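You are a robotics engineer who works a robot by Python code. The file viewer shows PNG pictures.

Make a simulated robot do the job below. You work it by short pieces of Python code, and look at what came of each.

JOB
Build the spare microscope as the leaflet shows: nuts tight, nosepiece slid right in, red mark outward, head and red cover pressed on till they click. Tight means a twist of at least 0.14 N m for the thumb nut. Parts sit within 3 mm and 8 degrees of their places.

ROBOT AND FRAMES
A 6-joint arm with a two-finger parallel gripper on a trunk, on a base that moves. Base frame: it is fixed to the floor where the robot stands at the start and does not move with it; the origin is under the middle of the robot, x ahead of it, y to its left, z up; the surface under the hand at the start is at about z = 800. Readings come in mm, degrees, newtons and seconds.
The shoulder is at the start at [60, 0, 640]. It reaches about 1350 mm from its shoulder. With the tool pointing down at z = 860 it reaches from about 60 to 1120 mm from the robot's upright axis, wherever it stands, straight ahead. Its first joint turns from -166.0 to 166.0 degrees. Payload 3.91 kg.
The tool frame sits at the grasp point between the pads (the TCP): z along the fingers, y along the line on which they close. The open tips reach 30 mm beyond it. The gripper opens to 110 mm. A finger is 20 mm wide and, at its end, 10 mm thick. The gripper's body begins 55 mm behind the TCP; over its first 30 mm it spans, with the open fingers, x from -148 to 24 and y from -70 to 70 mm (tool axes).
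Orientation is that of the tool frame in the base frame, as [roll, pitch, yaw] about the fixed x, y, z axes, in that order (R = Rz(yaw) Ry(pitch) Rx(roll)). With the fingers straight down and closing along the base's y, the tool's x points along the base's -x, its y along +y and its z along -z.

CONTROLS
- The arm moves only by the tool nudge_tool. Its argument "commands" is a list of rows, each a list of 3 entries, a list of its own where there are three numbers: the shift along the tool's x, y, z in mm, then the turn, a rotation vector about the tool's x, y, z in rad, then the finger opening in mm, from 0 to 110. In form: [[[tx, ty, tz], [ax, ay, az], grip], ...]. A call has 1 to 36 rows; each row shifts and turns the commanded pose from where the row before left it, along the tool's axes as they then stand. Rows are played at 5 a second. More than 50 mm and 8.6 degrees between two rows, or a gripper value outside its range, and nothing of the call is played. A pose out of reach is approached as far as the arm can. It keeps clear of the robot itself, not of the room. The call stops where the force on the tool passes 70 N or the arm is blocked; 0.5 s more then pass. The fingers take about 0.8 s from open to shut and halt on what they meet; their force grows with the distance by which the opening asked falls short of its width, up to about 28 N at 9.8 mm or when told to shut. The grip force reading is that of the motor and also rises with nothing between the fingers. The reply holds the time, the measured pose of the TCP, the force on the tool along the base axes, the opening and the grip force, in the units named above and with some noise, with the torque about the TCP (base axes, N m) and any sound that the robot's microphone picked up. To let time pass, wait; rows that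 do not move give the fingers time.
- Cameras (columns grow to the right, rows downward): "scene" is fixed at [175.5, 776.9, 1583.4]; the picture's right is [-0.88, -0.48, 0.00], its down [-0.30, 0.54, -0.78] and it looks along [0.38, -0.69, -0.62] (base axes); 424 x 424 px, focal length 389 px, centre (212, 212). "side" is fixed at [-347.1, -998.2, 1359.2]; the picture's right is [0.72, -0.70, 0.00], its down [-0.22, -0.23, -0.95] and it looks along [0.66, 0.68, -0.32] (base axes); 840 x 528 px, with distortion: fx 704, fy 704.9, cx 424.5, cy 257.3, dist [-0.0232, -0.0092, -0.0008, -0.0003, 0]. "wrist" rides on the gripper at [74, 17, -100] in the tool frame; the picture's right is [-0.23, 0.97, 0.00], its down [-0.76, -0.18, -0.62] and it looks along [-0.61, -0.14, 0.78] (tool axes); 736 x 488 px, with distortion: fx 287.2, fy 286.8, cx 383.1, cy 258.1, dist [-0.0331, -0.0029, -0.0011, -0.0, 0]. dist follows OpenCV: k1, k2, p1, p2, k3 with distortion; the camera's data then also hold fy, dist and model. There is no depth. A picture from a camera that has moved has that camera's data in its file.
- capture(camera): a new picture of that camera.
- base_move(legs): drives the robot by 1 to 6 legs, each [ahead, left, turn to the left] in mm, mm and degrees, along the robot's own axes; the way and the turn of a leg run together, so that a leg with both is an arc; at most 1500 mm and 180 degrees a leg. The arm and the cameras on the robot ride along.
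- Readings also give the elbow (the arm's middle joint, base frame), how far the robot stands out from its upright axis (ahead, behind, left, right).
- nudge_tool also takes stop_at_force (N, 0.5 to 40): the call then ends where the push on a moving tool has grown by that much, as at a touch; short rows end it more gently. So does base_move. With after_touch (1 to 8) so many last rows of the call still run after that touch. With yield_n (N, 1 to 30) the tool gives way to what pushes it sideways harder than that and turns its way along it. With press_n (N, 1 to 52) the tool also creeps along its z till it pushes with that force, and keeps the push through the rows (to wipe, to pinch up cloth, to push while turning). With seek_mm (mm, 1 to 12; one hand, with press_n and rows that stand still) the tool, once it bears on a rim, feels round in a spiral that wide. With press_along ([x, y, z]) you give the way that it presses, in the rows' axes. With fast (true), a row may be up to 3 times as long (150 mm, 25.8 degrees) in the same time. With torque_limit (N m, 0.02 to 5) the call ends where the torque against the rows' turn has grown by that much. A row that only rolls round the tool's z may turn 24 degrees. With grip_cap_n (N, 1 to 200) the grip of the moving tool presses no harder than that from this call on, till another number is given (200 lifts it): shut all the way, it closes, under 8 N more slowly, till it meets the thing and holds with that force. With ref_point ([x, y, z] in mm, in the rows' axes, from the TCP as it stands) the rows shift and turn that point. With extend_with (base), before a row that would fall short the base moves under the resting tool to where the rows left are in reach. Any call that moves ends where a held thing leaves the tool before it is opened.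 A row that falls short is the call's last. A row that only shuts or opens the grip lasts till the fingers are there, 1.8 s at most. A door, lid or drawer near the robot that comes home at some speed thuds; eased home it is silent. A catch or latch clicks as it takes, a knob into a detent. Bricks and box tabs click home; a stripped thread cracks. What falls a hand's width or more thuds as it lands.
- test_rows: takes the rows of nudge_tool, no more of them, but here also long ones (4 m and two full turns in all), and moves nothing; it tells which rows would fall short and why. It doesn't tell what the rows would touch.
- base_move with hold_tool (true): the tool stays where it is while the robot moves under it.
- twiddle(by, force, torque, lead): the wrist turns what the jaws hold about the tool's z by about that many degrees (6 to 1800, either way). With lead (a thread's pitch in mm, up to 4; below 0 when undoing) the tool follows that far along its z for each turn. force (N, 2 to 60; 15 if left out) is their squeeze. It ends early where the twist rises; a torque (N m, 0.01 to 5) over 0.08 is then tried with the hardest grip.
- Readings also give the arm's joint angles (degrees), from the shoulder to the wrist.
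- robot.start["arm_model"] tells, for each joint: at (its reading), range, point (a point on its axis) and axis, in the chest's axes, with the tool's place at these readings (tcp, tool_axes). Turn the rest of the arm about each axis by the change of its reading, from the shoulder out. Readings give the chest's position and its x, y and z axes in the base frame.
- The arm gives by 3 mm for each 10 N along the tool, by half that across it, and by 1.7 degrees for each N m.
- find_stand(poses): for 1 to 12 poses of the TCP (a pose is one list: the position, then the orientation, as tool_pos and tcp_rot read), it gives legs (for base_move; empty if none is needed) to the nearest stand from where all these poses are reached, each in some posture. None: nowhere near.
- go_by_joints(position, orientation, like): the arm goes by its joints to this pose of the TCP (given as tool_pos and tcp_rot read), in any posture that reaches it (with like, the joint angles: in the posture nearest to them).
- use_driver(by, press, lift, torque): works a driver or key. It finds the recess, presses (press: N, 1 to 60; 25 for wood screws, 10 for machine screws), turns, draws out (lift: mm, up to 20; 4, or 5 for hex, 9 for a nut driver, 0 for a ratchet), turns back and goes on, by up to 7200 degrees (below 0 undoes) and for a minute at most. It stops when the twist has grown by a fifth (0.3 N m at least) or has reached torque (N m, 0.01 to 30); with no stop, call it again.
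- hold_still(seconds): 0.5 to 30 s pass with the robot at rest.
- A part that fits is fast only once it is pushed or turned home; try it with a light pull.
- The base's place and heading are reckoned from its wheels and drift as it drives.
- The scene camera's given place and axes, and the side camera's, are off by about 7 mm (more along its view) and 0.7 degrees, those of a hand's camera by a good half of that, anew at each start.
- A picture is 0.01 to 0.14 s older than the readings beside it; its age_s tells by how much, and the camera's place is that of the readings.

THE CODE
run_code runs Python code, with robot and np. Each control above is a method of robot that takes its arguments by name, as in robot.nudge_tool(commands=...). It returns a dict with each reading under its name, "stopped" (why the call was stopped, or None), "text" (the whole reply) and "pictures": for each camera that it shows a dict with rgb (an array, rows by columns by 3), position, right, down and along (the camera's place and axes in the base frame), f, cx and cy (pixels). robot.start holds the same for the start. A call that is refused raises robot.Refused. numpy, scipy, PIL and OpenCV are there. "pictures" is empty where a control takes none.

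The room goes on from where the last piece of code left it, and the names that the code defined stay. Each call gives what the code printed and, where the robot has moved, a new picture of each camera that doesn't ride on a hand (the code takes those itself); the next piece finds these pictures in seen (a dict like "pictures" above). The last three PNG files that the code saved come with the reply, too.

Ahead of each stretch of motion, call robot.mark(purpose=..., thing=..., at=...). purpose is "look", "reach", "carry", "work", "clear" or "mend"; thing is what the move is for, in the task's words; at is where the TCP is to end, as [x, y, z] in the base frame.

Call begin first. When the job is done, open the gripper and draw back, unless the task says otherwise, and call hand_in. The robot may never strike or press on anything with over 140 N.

Request:
begin()

```text
The code runs in /workdir/runs/start0.
t: 0.0
tool_pos: [561.2, -190.9, 1134.2]
tcp_rot: [-180.0, 0.0, 179.9]
ft_force: [-0.1, 0.1, -0.7]
moment: [0.02, -0.03, -0.02]
opening: 110.1
gripper_force: 0.0
joint angles: [20.8, -4.9, 0.0, 88.5, 0.1, 96.2, -20.8]
elbow: [56.6, 0.9, 1234.0]
robot x, y, heading: [-0.8, 0.2, 0.2]
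stands out: [712.0, 305.0, 305.0, 305.0]
chest position: [60.7, 0.5, 638.5]
chest axes: [[1.0, 0.0, -0.0025], [0.0, 1.0, 0.0006], [0.0025, -0.0006, 1.0]]
at 0 s; pictures: scene, side
```

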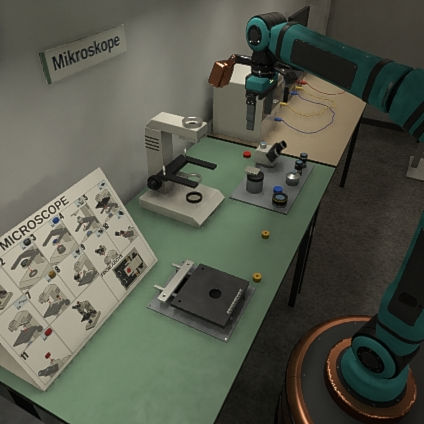

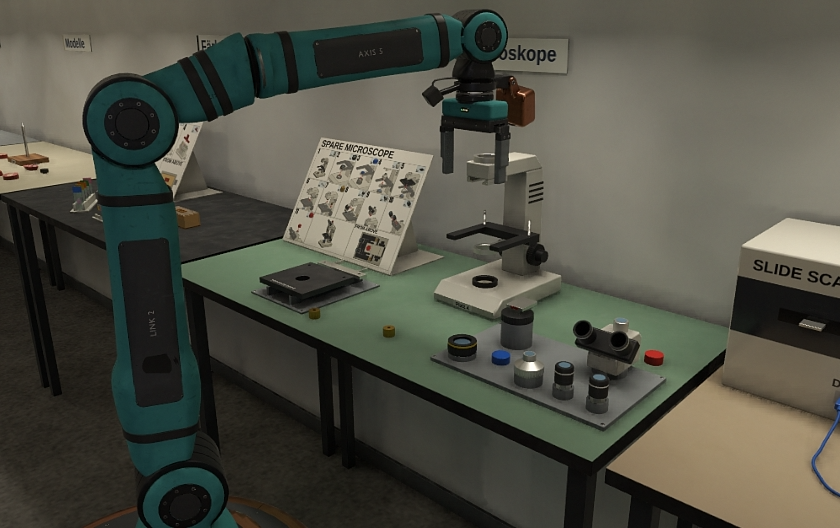

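```python
from PIL import Image
import cv2, json
print(robot.start.keys())
print(robot.start['text'])
print(robot.start['arm_model'])
def save(p,name,s=1,box=None):
    im=Image.fromarray(p['rgb'] if isinstance(p,dict) else p)
    if box: im=im.crop(box)
    im=im.resize((int(im.width*s),int(im.height*s)),Image.LANCZOS)
    im.save(name)
r=robot.capture(camera='wrist'); w0=r['pictures']['wrist']
print({k:v for k,v in w0.items() if k!='rgb'})
save(w0,'w0.png',2)
sd=robot.start['pictures']['side']; sc=robot.start['pictures']['scene']
print({k:v for k,v in sd.items() if k!='rgb'})
save(sd,'s1.png',7,(275,130,445,280))
save(sd,'s2.png',4,(410,140,690,440))
```

```text
dict_keys(['stopped', 'text', 't', 'tool_pos', 'tcp_rot', 'ft_force', 'moment', 'opening', 'gripper_force', 'joint angles', 'elbow', 'robot x, y, heading', 'stands out', 'chest position', 'chest axes', 'pictures', 'arm_model'])
t: 0.0
tool_pos: [561.2, -190.9, 1134.2]
tcp_rot: [-180.0, 0.0, 179.9]
ft_force: [-0.1, 0.1, -0.7]
moment: [0.02, -0.03, -0.02]
opening: 110.1
gripper_force: 0.0
joint angles: [20.8, -4.9, 0.0, 88.5, 0.1, 96.2, -20.8]
elbow: [56.6, 0.9, 1234.0]
robot x, y, heading: [-0.8, 0.2, 0.2]
stands out: [712.0, 305.0, 305.0, 305.0]
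chest position: [60.7, 0.5, 638.5]
chest axes: [[1.0, 0.0, -0.0025], [0.0, 1.0, 0.0006], [0.0025, -0.0006, 1.0]]
{'at': [20.83, -4.91, 0.0, 88.55, 0.08, 96.2, -20.81], 'range': [[-164.0, 164.0], [-84.0, 118.0], [0.0, 0.0], [2.0, 147.0], [-164.0, 164.0], [-115.0, 115.0], [-172.0, 172.0]], 'point': [[-1.2, 0.3, -149.3], [-1.6, 0.4, 0.7], [-16.3, 5.9, 177.8], [-7.5, 2.4, 595.2], [150.2, -57.6, 661.0], [495.8, -189.1, 703.3], [496.2, -189.1, 633.3]], 'axis': [[0.0025, -0.0006, -1.0], [0.3555, 0.9347, 0.0003], [0.0, 0.0, 0.0], [0.3555, 0.9347, 0.0003], [0.9286, -0.3533, 0.1134], [0.3554, 0.9347, 0.0017], [0.0057, -0.0003, -1.0]], 'slides': [False, False, False, False, False, False, False], 'tcp': [496.9, -189.1, 498.3], 'tool_axes': [[-1.0, 0.0002, -0.0057], [0.0002, 1.0, -0.0003], [0.0057, -0.0003, -1.0]]}
{'position': array([ 490.8, -172. , 1235.5]), 'right': array([2.275e-01, 9.738e-01, 7.000e-04]), 'down': array([ 0.7606, -0.178 ,  0.6244]), 'along': array([ 0.6081, -0.1414, -0.7811]), 'f': 287.2, 'cx': 383.1, 'cy': 258.1, 'fy': 286.8, 'dist': array([-0.0331, -0.0029, -0.0011, -0.    ,  0.    ]), 'model': 'radial', 'age_s': 0.077}
{'position': array([-347.1, -998.2, 1359.2]), 'right': array([ 0.7156, -0.6985,  0.    ]), 'down': array([-0.2209, -0.2263, -0.9487]), 'along': array([ 0.6627,  0.6788, -0.3163]), 'f': 704.0, 'cx': 424.5, 'cy': 257.3, 'fy': 704.9, 'dist': array([-0.0232, -0.0092, -0.0008, -0.0003,  0.    ]), 'model': 'radial', 'age_s': 0.095}
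at 0 s; pictures: w0.png, s1.png, s2.png
```

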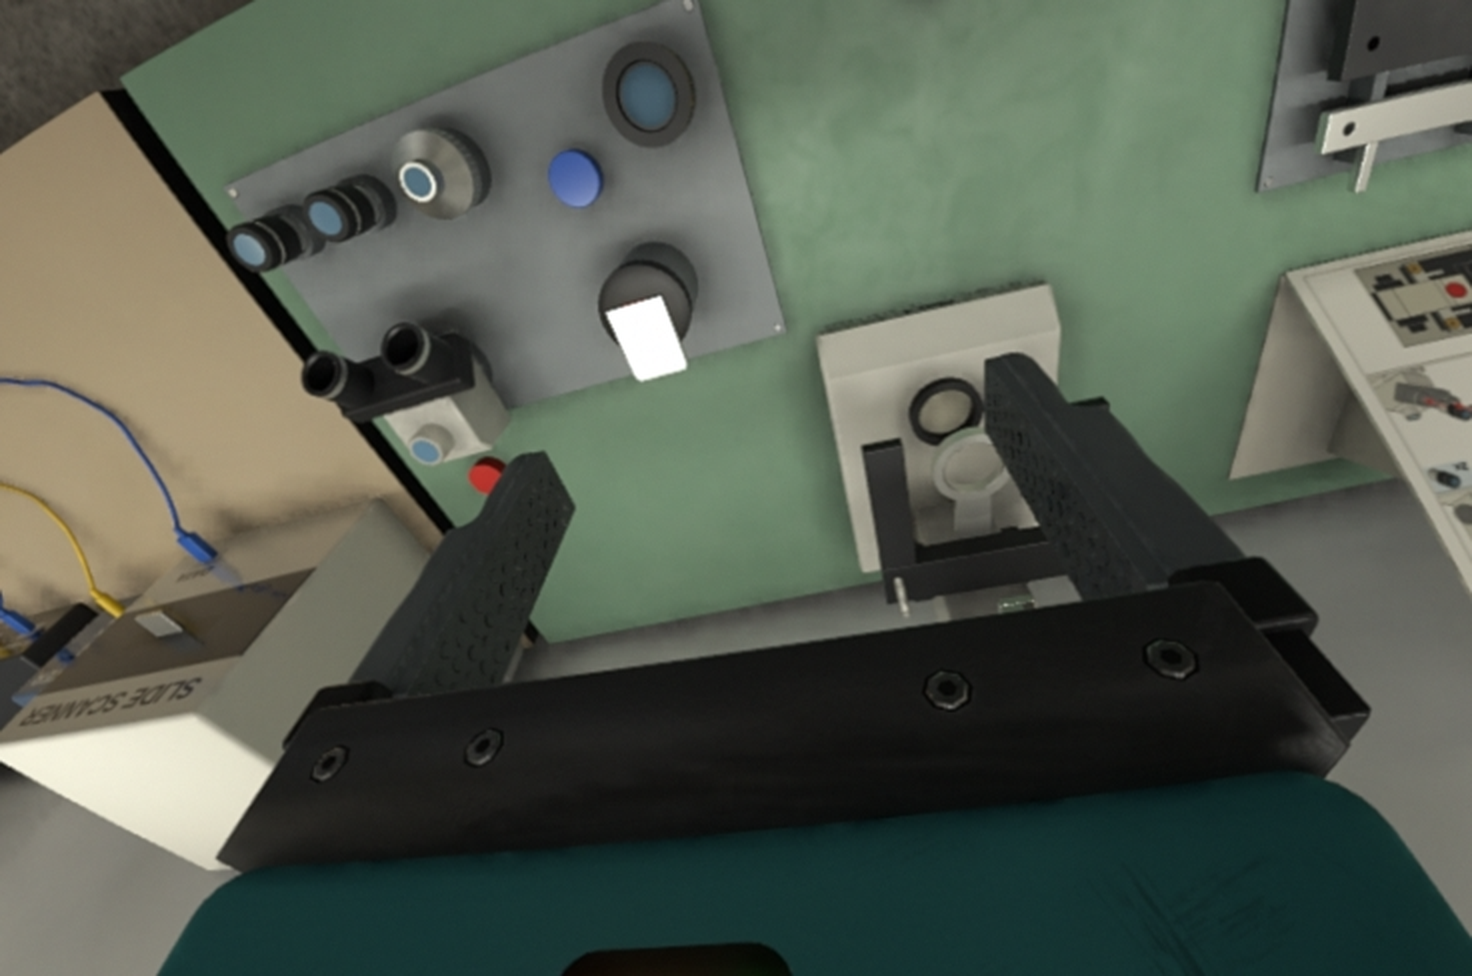

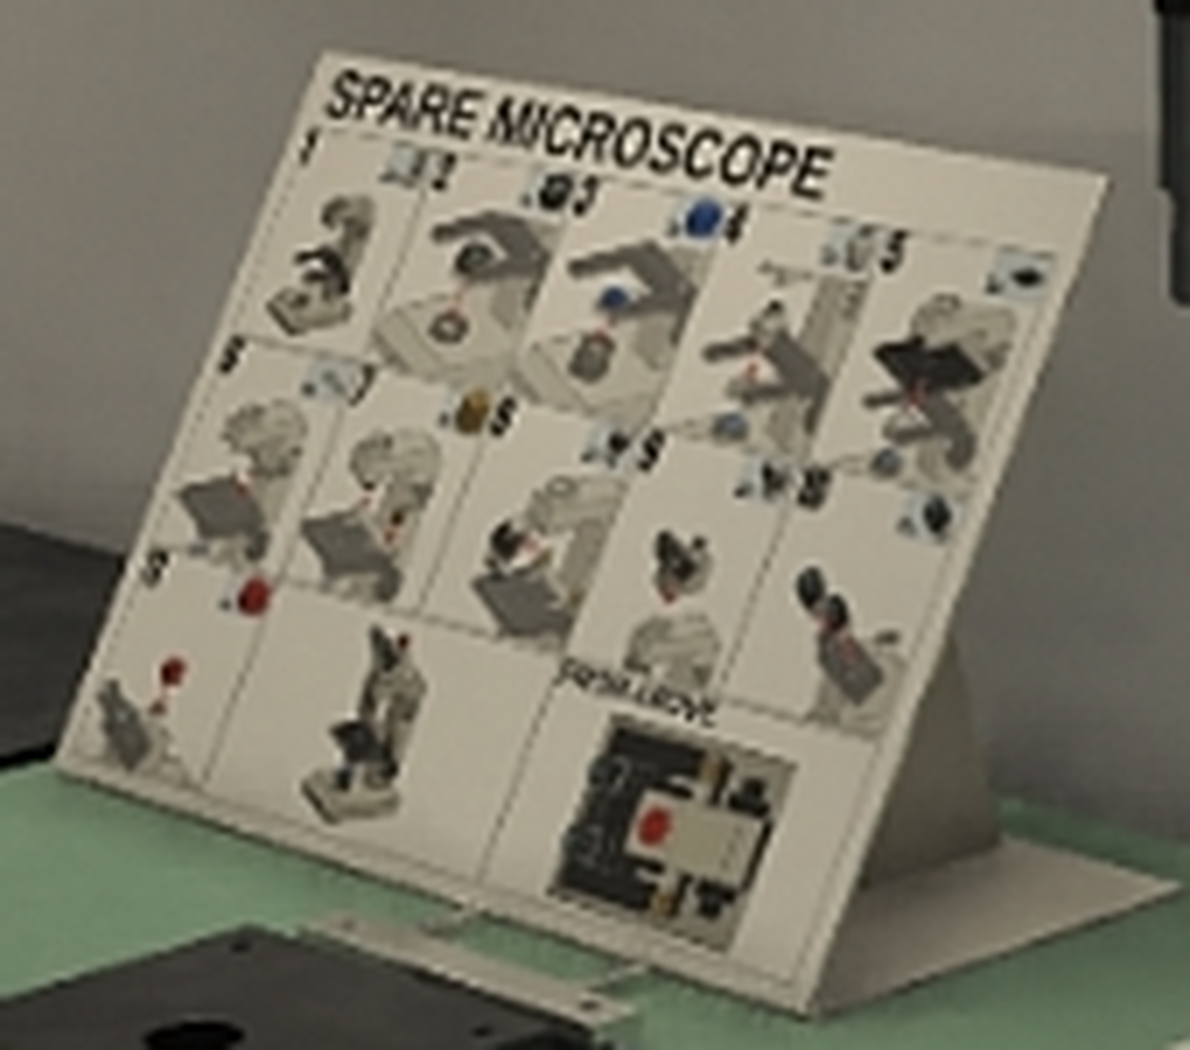

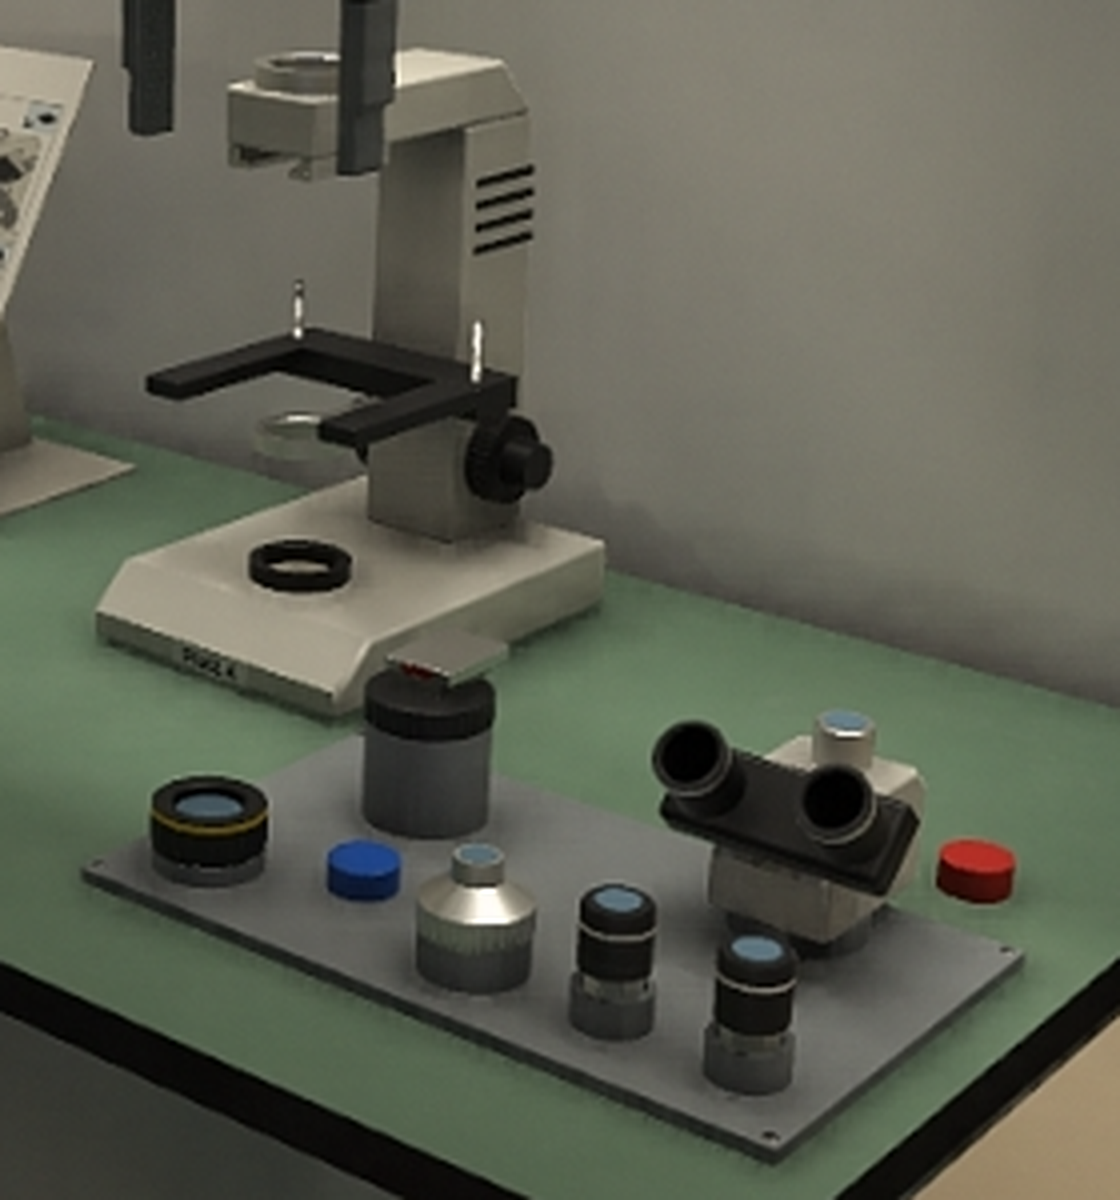

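```python
def cap(cam,n=1):
    ps=[robot.capture(camera=cam)['pictures'][cam] for i in range(n)]
    p=dict(ps[-1]); p['rgb']=np.clip(np.mean([q['rgb'].astype(float) for q in ps],0)+.5,0,255).astype(np.uint8)
    for k in ['position','right','down','along']:
        p[k]=np.mean([q[k] for q in ps],0)
    return p
sd=cap('side',8); sc=cap('scene',8); w0=cap('wrist',4)
print({k:v for k,v in sc.items() if k!='rgb'})
save(sc,'s1.png',6,(0,155,170,400))
save(sc,'s2.png',6,(130,100,330,350))
src=np.float32([[275+325/7,130+52/7],[275+1110/7,130+177/7],[275+808/7,130+1018/7],[275+52/7,130+770/7]])-0.5
H=cv2.getPerspectiveTransform(src,np.float32([[0,0],[1400,0],[1400,1100],[0,1100]]))
save(cv2.warpPerspective(sd['rgb'],H,(1400,1100),flags=cv2.INTER_LANCZOS4),'s3.png')
print(robot.capture(camera='side')['text'])
```

```text
{'position': array([ 175.5,  776.9, 1583.4]), 'right': array([-0.8751, -0.4839,  0.    ]), 'down': array([-0.2998,  0.5422, -0.7849]), 'along': array([ 0.3798, -0.6869, -0.6196]), 'f': 388.7, 'cx': 212.0, 'cy': 212.0, 'age_s': 0.098}
taken
at 0 s; pictures: s1.png, s2.png, s3.png
```

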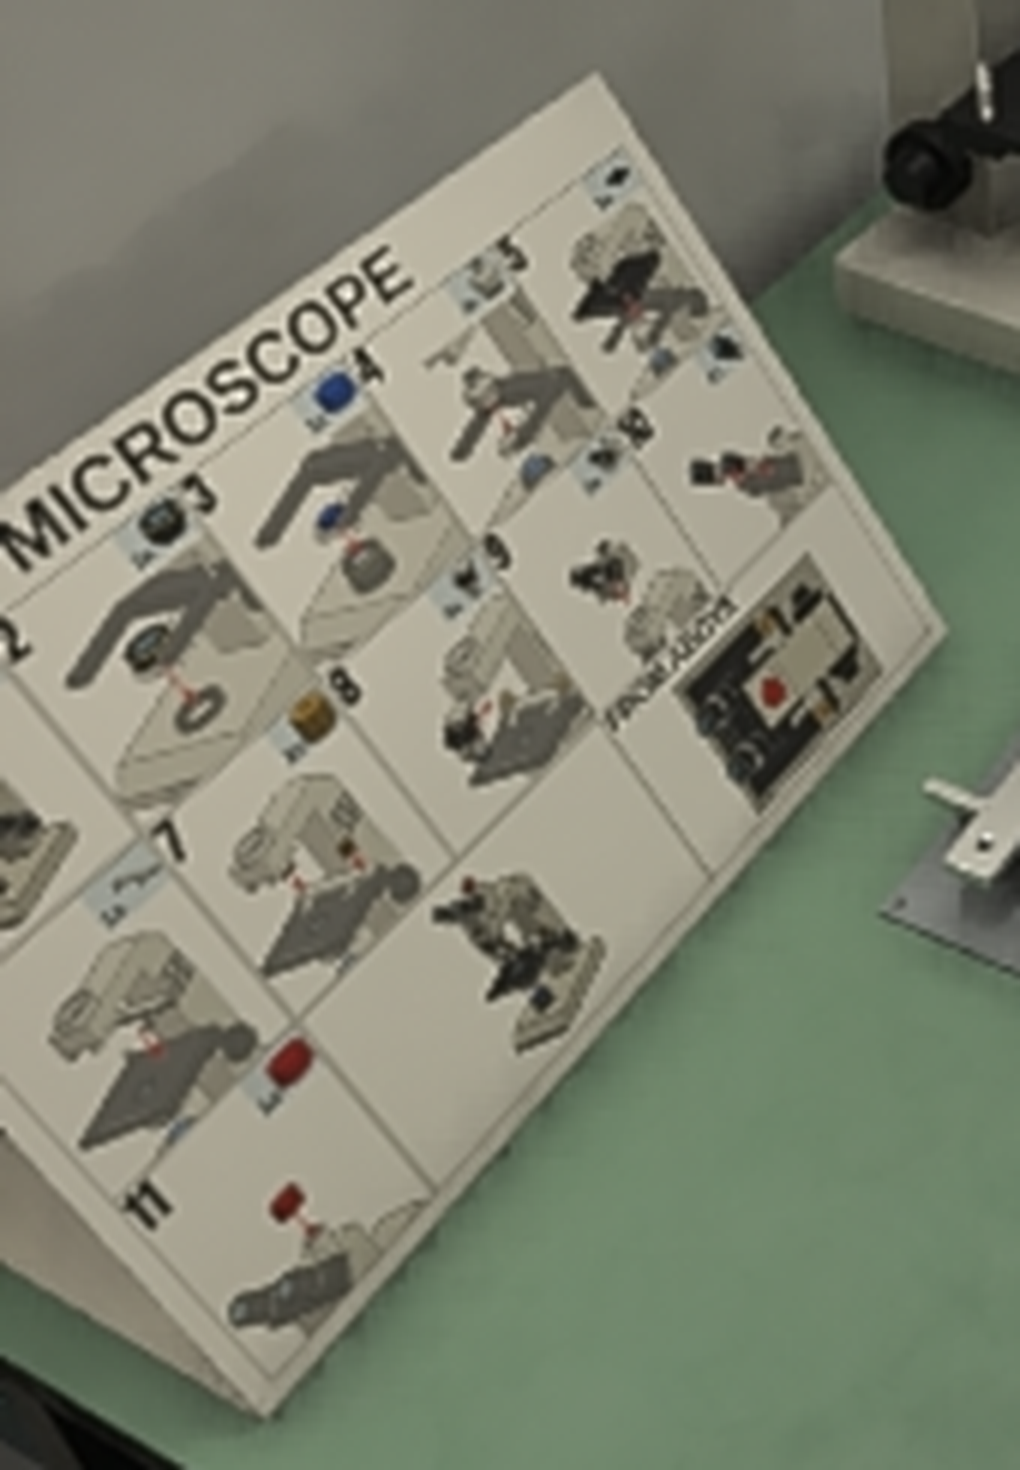

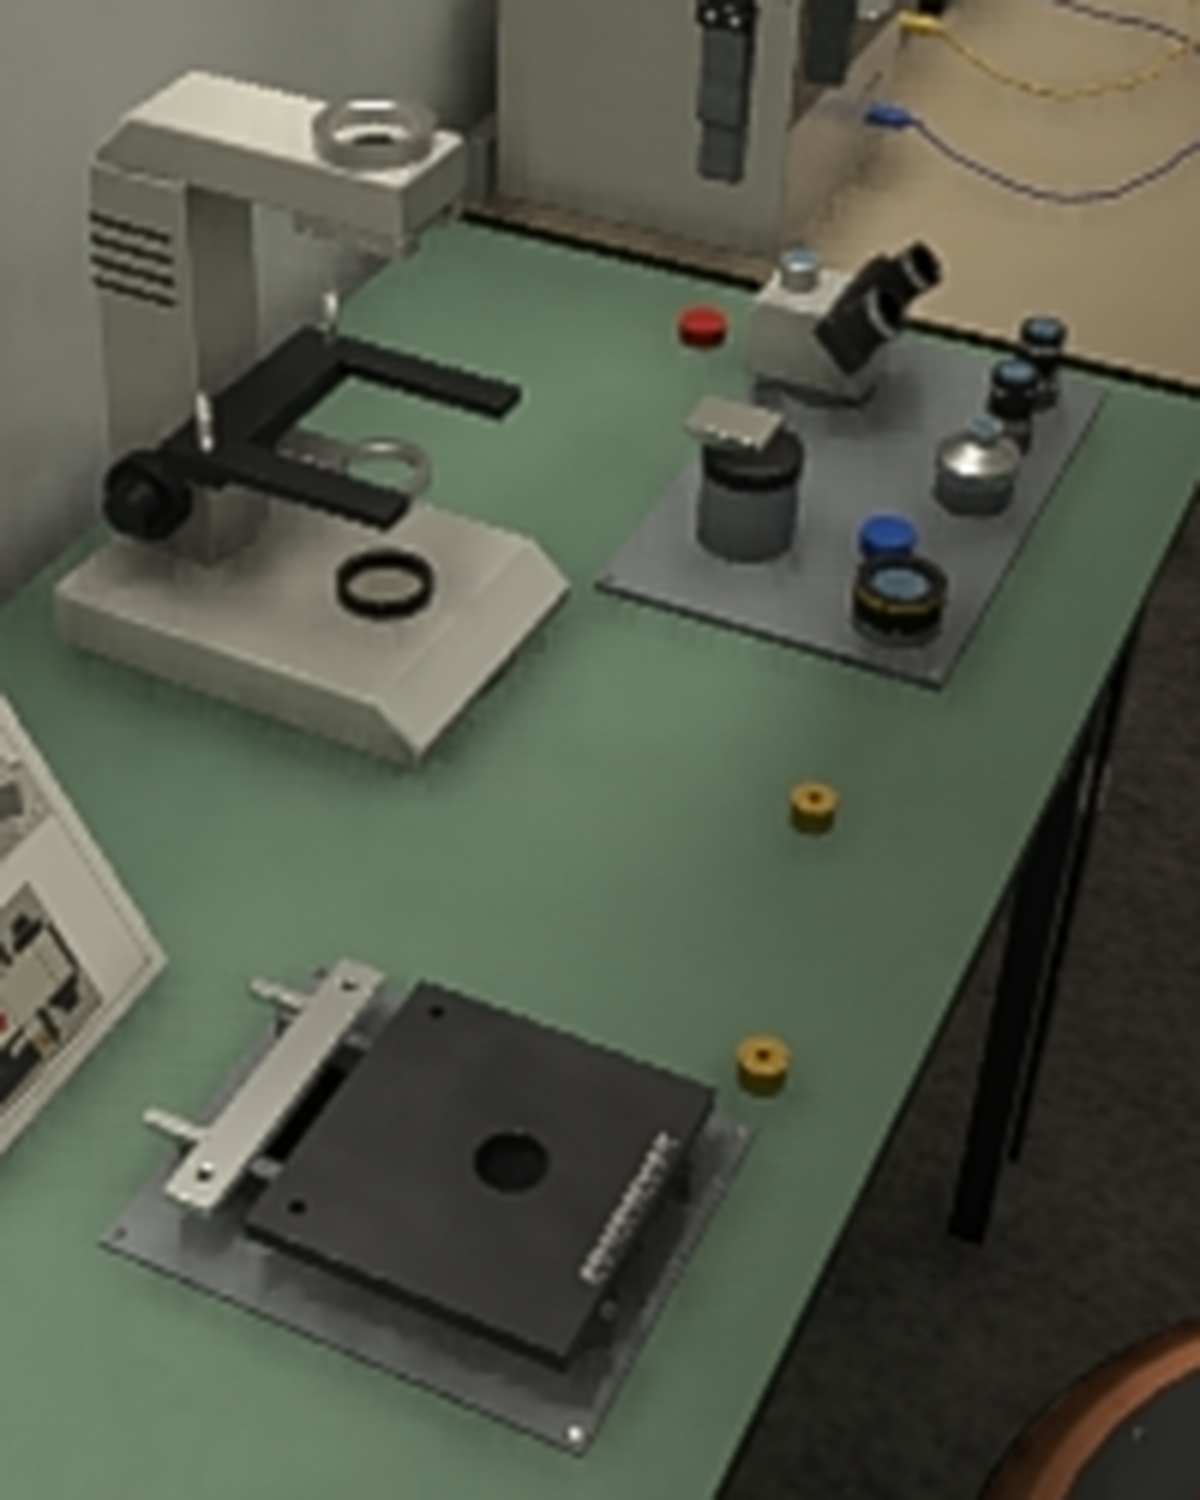

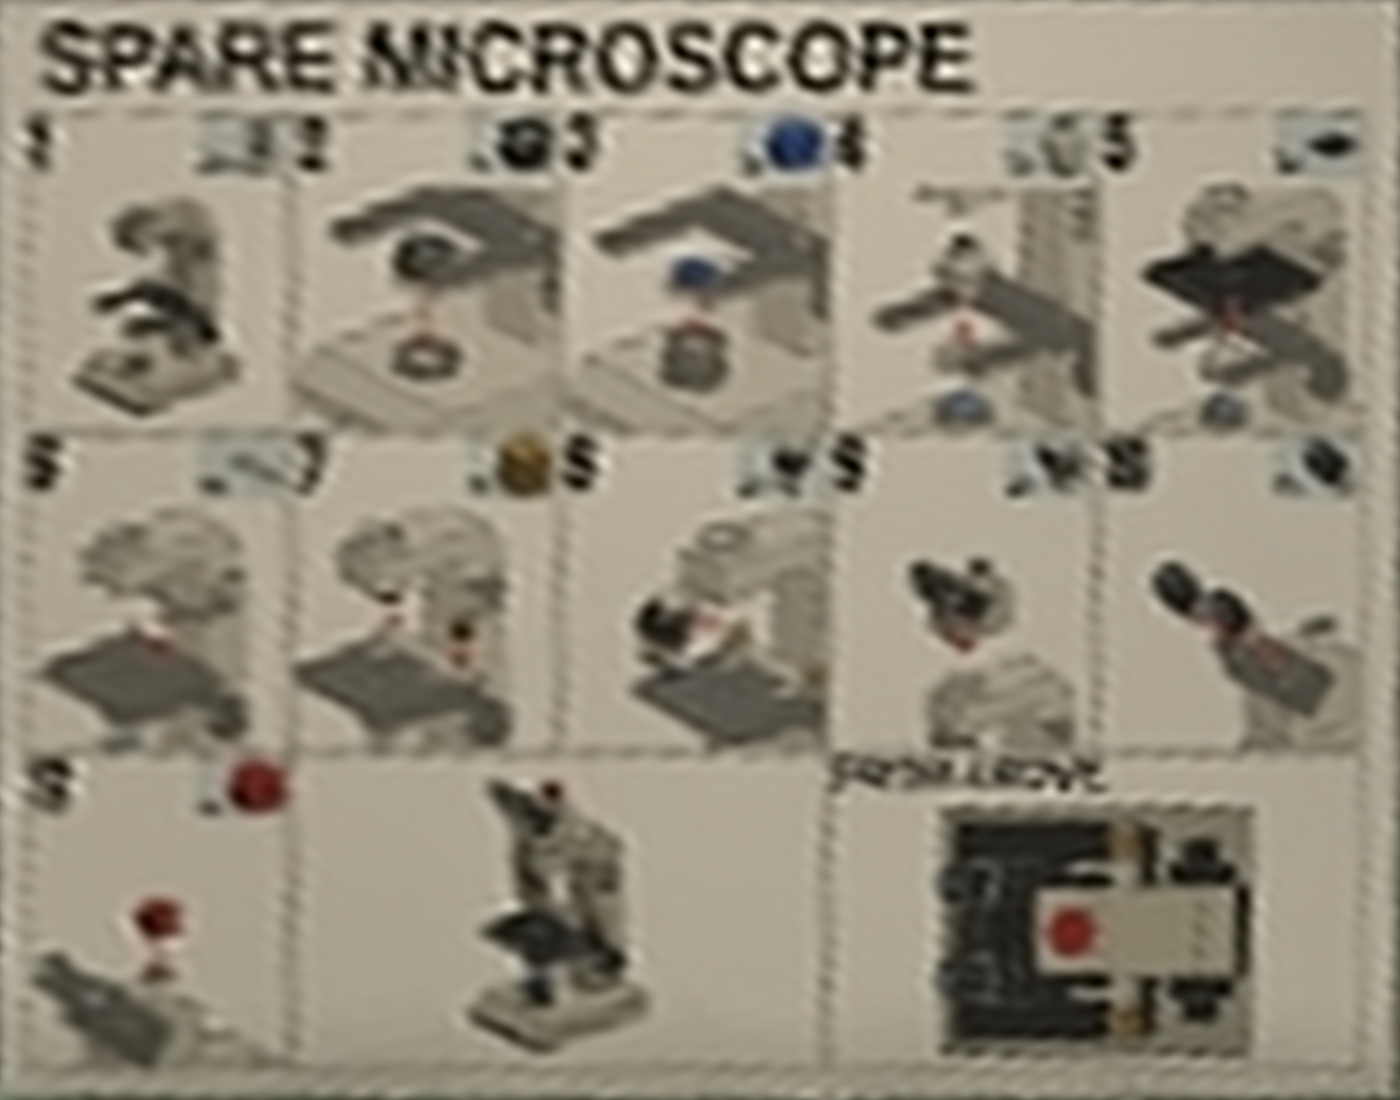

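```python
from PIL import ImageDraw
def zoom(p,name,box,s,step=10,pts=None,gamma=1.0):
    a=p['rgb'] if isinstance(p,dict) else p
    if gamma!=1: a=(255*(a/255.)**gamma).astype(np.uint8)
    im=Image.fromarray(a).crop(box); im=im.resize((int(im.width*s),int(im.height*s)),Image.BICUBIC)
    d=ImageDraw.Draw(im)
    if pts is not None:
        for q in pts:
            x=(q[0]+.5-box[0])*s; y=(q[1]+.5-box[1])*s
            d.ellipse([x-1.5,y-1.5,x+1.5,y+1.5],fill=(255,0,255))
    im.save(name)
zoom(sd,'s1.png',(410,0,570,200),6,gamma=.7)
zoom(sc,'s2.png',(190,0,320,140),8,gamma=.7)
zoom(sd,'s3.png',(240,245,410,345),8,gamma=.7)
```

```text
at 0 s; pictures: s1.png, s2.png, s3.png
```

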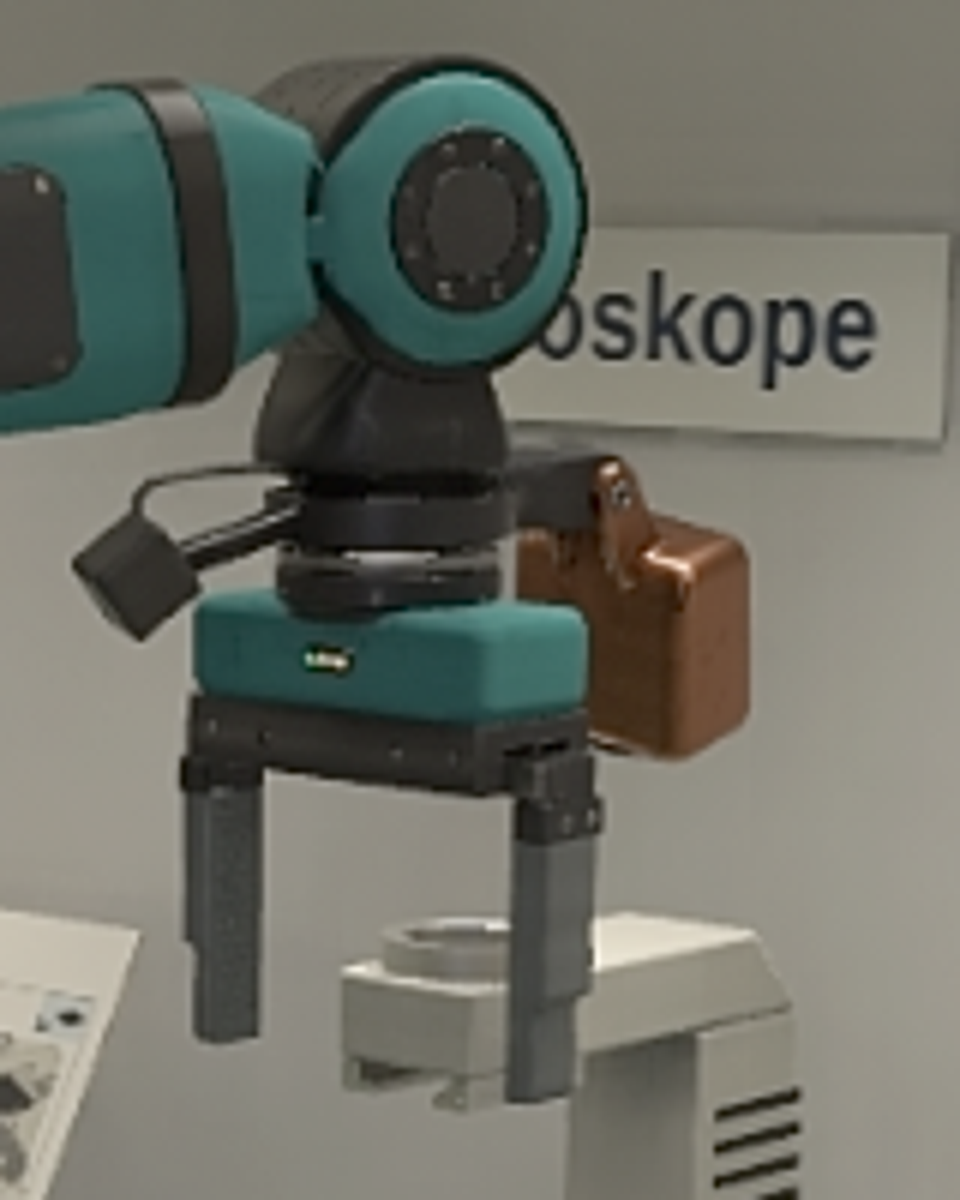

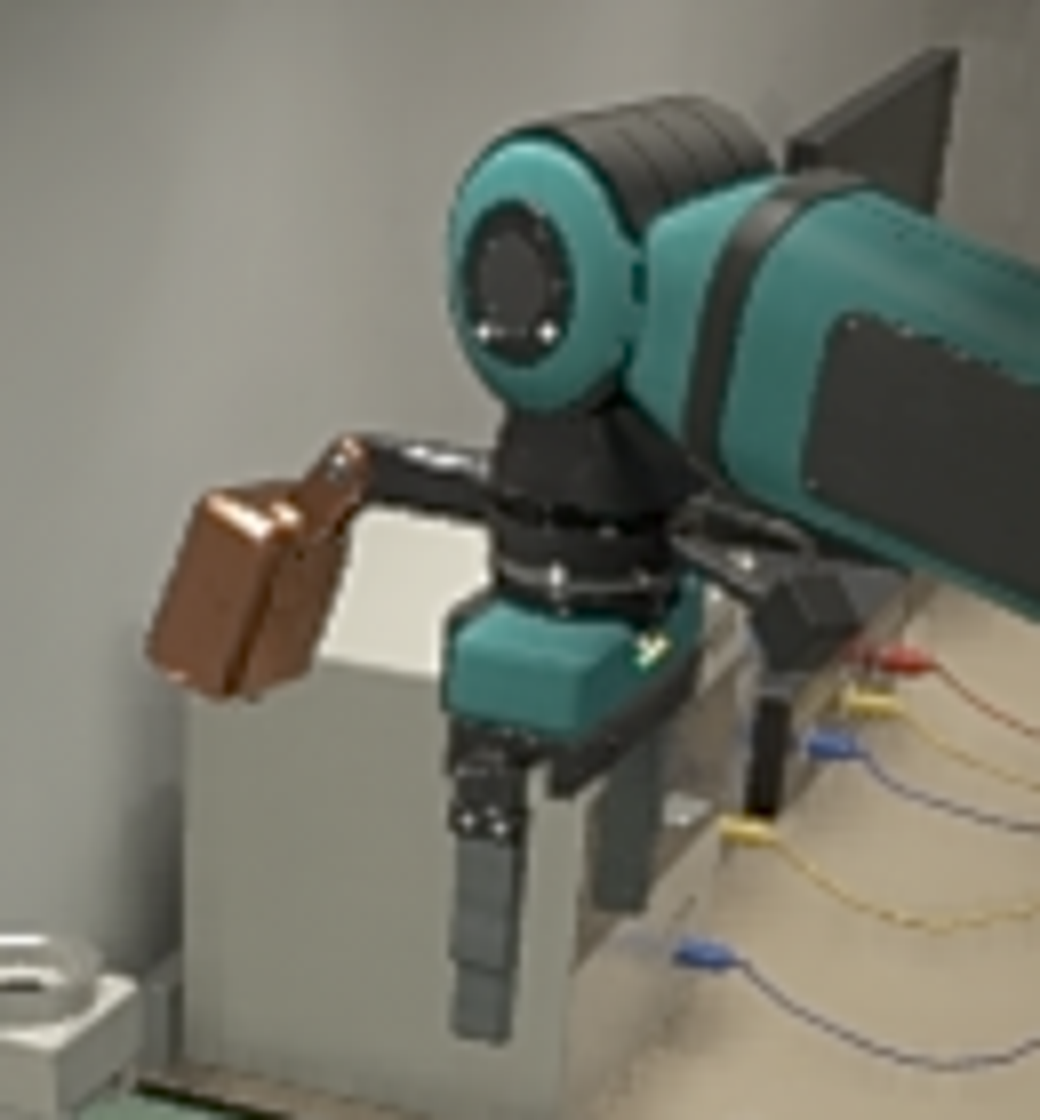

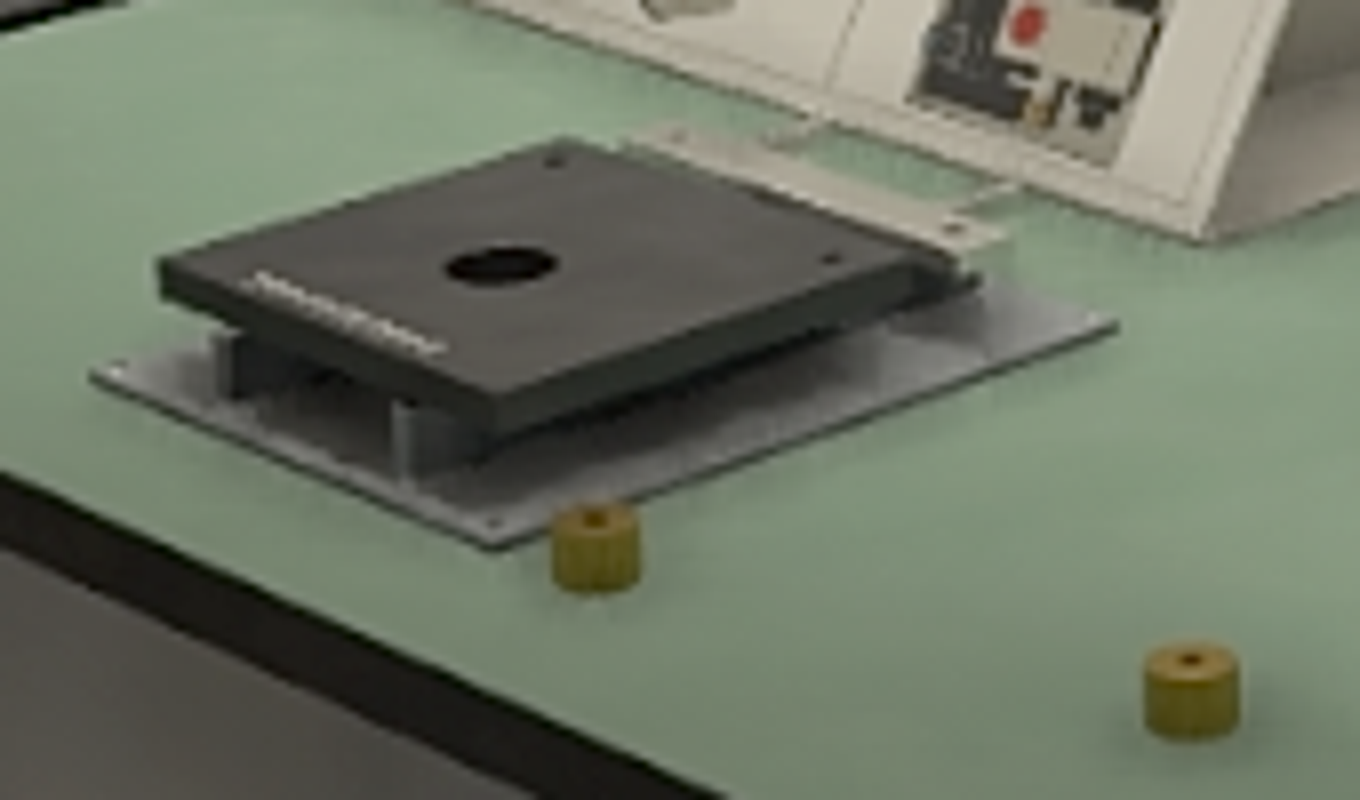

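```python
from scipy.spatial.transform import Rotation as Rot
from scipy.optimize import least_squares
np.set_printoptions(precision=2,suppress=True,linewidth=150)
def camRt(p,d=None):
    R=np.array([p['right'],p['down'],p['along']]).T  # cam->base
    U,_,Vt=np.linalg.svd(R); R=U@Vt
    t=np.array(p['position'],float)
    if d is not None:
        t=t+R@d[:3]; R=R@Rot.from_rotvec(d[3:6]).as_matrix()
    return R,t
def kind(p): return {424:'scene',840:'side',736:'wrist'}[p['rgb'].shape[1]]
CAL={'scene':np.zeros(6),'side':np.zeros(6),'wrist':np.zeros(6)}
def proj(p,X,d=None):
    if d is None: d=CAL[kind(p)]
    R,t=camRt(p,d); X=np.asarray(X,float)
    c=(X-t)@R; x=c[...,0]/c[...,2]; y=c[...,1]/c[...,2]
    k=p.get('dist',np.zeros(5)); r2=x*x+y*y; s=1+k[0]*r2+k[1]*r2*r2+k[4]*r2**3
    xd=x*s+2*k[2]*x*y+k[3]*(r2+2*x*x); yd=y*s+k[2]*(r2+2*y*y)+2*k[3]*x*y
    return np.stack([p['f']*xd+p['cx'],p.get('fy',p['f'])*yd+p['cy']],-1)
def ray(p,uv,d=None):
    if d is None: d=CAL[kind(p)]
    R,t=camRt(p,d); k=p.get('dist',np.zeros(5))
    uv=np.asarray(uv,float)
    xd=(uv[...,0]-p['cx'])/p['f']; yd=(uv[...,1]-p['cy'])/p.get('fy',p['f']); x=xd;y=yd
    for i in range(30):
        r2=x*x+y*y; s=1+k[0]*r2+k[1]*r2*r2+k[4]*r2**3
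        x,y=(xd-2*k[2]*x*y-k[3]*(r2+2*x*x))/s,(yd-k[2]*(r2+2*y*y)-2*k[3]*x*y)/s
    v=np.stack([x,y,np.ones_like(x)],-1)@R.T
    return t,v/np.linalg.norm(v,axis=-1,keepdims=True)
def onz(p,uv,z):
    t,v=ray(p,uv); return t+v*((z-t[2])/v[...,2])[...,None]
def tri(obs):
    A=np.zeros((3,3));b=np.zeros(3)
    for p,uv in obs:
        t,v=ray(p,uv); M=np.eye(3)-np.outer(v,v); A+=M;b+=M@t
    X=np.linalg.solve(A,b)
    r=least_squares(lambda X:np.concatenate([proj(p,X)-uv for p,uv in obs]),X)
    return r.x,r.fun
S=lambda x,y:(sd,np.array([410+x/4,140+y/4]))
S3=lambda x,y:(sd,np.array([240+x/8,245+y/8]))
S1=lambda x,y:(sd,np.array([410+x/6,y/6]))
C=lambda x,y:(sc,np.array([130+x/6,100+y/6]))
C2=lambda x,y:(sc,np.array([190+x/8,y/8]))
W=lambda x,y:(w0,np.array([x/2,y/2]))
OBS={
'scr1':[S(98,863),C(936,676),W(688,5)],
'scr2':[S(770,1137),W(233,190)],
'scr3':[C(610,582),W(778,328)],
'coll':[S(210,797),C(901,579),W(648,94)],
'blue':[S(364,858),C(888,531),W(574,179)],
'cond':[S(478,855),C(983,426),W(418,181)],
'eye1':[S(619,900),C(1017,372),W(325,217)],
'eye2':[S(758,949),C(1045,327),W(250,249)],
'port':[S(845,720),C(799,258),W(425,450)],
'red':[S(977,857),C(702,320),W(486,477)],
'tube1':[S(690,757),C(888,312),W(405,347)],
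'tube2':[S(836,803),C(922,266),W(325,375)],
'studLt':[S(299,281),C(203,393)],
'studLb':[S(298,337),C(208,447)],
'studRt':[S(478,322),C(330,293),W(905,612)],
'studRb':[S(476,380),C(332,340),W(897,579)],
'bring':[S(300,558),C(385,577),W(946,411)],
'nut1':[S3(1191,660),C(815,797)],
'nut2':[S3(596,517),C(763,1056)],
'sthR':[S3(831,259),C(436,1012),W(1373,43)],
'sthL':[S3(554,161),C(297,1207)],
'stc':[S3(501,266),C(511,1162)],
'barR':[S3(953,229),C(348,986),W(1349,129)],
'barL':[S3(679,134),C(204,1173)],
'scr5':[S3(118,371),C(575,1433)],
'scr6':[S3(493,524),C(740,1131)],
'scr7':[S3(1092,322),C(320,972),W(1268,183)],
'stFL':[S3(158,262),C(567,1351)],
'stFR':[S3(494,395),C(716,1089)],
'hring':[S1(470,935),C(374,124)],
'cring':[S(304,425),C(387,462)],
'baseFR':[S(333,697),C(568,584),W(818,337)],
'baseFL':[S(97,612),C(417,752),W(1048,285)],
'baseTR':[S(371,648),C(533,541),W(830,377)],
'baseTL':[S(130,558),C(378,708),W(1060,325)],
'armTL':[S1(342,968),C(402,187)],
'armTR':[S1(474,998),C(464,137)],
'forkRo':[S(355,430),C(520,388),W(864,447)],
'forkLo':[S(148,378),C(390,520),W(1108,403)],
}
for k,o in OBS.items():
    X,f=tri(o); print(k,X,f)
```

```text
scr1 [ 451.27 -208.19  800.65] [ 1.    0.62 -1.76 -1.41  0.37 -0.96]
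scr2 [ 465.69 -539.37  803.82] [ 0.55 -0.28  0.25 -0.53]
scr3 [ 649.26 -200.2   798.92] [-2.74 -1.31 -0.54 -1.2 ]
coll [ 486.99 -240.21  832.04] [ 0.4   0.41 -1.62 -1.21  0.1  -0.67]
blue [ 517.83 -304.35  815.09] [ 1.11  0.09 -1.55 -1.24  0.38 -1.22]
cond [ 493.48 -382.75  852.67] [ 1.28  0.   -1.58 -1.71  0.51 -1.4 ]
eye1 [ 496.01 -448.53  855.64] [ 0.99 -0.01 -1.62 -2.03  0.47 -1.39]
eye2 [ 499.2  -508.53  856.07] [ 0.81 -0.07 -1.77 -2.05  0.38 -1.4 ]
port [ 643.56 -455.98  889.69] [ 0.88 -0.5  -1.2  -1.64  0.36 -1.55]
red [ 717.8  -484.23  810.1 ] [ 0.39 -0.18 -1.01 -1.32  0.18 -1.13]
tube1 [ 573.93 -427.04  885.39] [ 1.21 -0.42 -1.56 -1.82  0.46 -1.68]
tube2 [ 577.73 -491.82  885.22] [ 0.97 -0.44 -1.78 -1.84  0.34 -1.68]
studLt [784.4  -27.   972.02] [ 0.07 -0.1   0.05  0.16]
studLb [784.52 -27.2  940.32] [ 0.03 -0.04  0.02  0.07]
studRt [ 791.39 -146.62  974.54] [ 1.34 -1.64 -1.74 -1.59  0.03 -2.28]
studRb [ 791.63 -146.67  943.23] [ 1.22 -1.61 -1.69 -0.9  -0.12 -2.07]
bring [724.31 -86.19 844.22] [ 0.63 -0.74 -1.5  -0.32 -0.32 -1.21]
nut1 [460.92 -72.81 809.29] [-0.27  0.24 -0.3  -0.5 ]
nut2 [413.06  99.63 808.48] [-0.2   0.15 -0.19 -0.27]
sthR [546.23 170.22 830.61] [ 0.4  -2.08 -2.38  0.57 -1.08 -1.32]
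sthL [536.05 285.64 829.26] [ 0.52 -0.44  0.38  0.6 ]
stc [472.58 222.65 829.11] [ 0.19 -0.15  0.15  0.23]
barR [591.16 171.78 827.27] [ 0.56 -1.85 -2.46  0.18 -1.   -1.53]
barL [581.07 287.06 826.14] [ 0.35 -0.31  0.25  0.42]
scr5 [399.8  303.48 795.92] [ 0.47 -0.3   0.36  0.45]
scr6 [406.69 135.84 797.84] [-0.02  0.01 -0.01 -0.02]
scr7 [622.3  148.41 798.27] [ 0.75 -2.17 -2.38  0.57 -1.17 -1.7 ]
stFL [409.21 293.09 828.54] [ 0.59 -0.4   0.44  0.58]
stFR [415.7  144.97 828.53] [ 0.09 -0.07  0.08  0.11]
hring [ 717.94  -89.14 1106.9 ] [-0.08  0.15 -0.06 -0.23]
cring [717.69 -89.84 918.22] [-0.15  0.21 -0.14 -0.37]
baseFR [ 657.87 -170.17  809.86] [ 1.88 -0.81 -1.97 -0.43  0.16 -2.06]
baseFL [657.64  -1.85 808.93] [ 0.92 -1.04 -2.13 -0.   -0.58 -1.51]
baseTR [ 683.4  -168.68  829.18] [ 0.36 -1.14 -2.95  0.17 -1.02 -1.52]
baseTL [679.75  -1.35 832.88] [-0.24 -0.53 -2.11 -0.8  -0.71 -1.02]
armTL [ 686.27  -60.48 1095.68] [-0.21  0.38 -0.16 -0.57]
armTR [ 686.11 -118.93 1094.59] [-0.    0.01 -0.   -0.01]
forkRo [ 680.56 -156.16  940.36] [ 0.53 -0.51 -1.67 -0.85 -0.18 -1.06]
forkLo [681.46 -15.94 939.95] [ 1.2  -1.86 -3.24 -0.87 -0.64 -2.17]
at 0 s; pictures: none, as the robot has not moved
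```

```python
zoom(w0,'s1.png',(130,160,700,440),3,gamma=.5)
zoom(w0,'s2.png',(100,0,410,260),5,gamma=.7)
zoom(sd,'s3.png',(425,140,575,325),8,gamma=.6)
```

```text
at 0 s; pictures: s1.png, s2.png, s3.png
```

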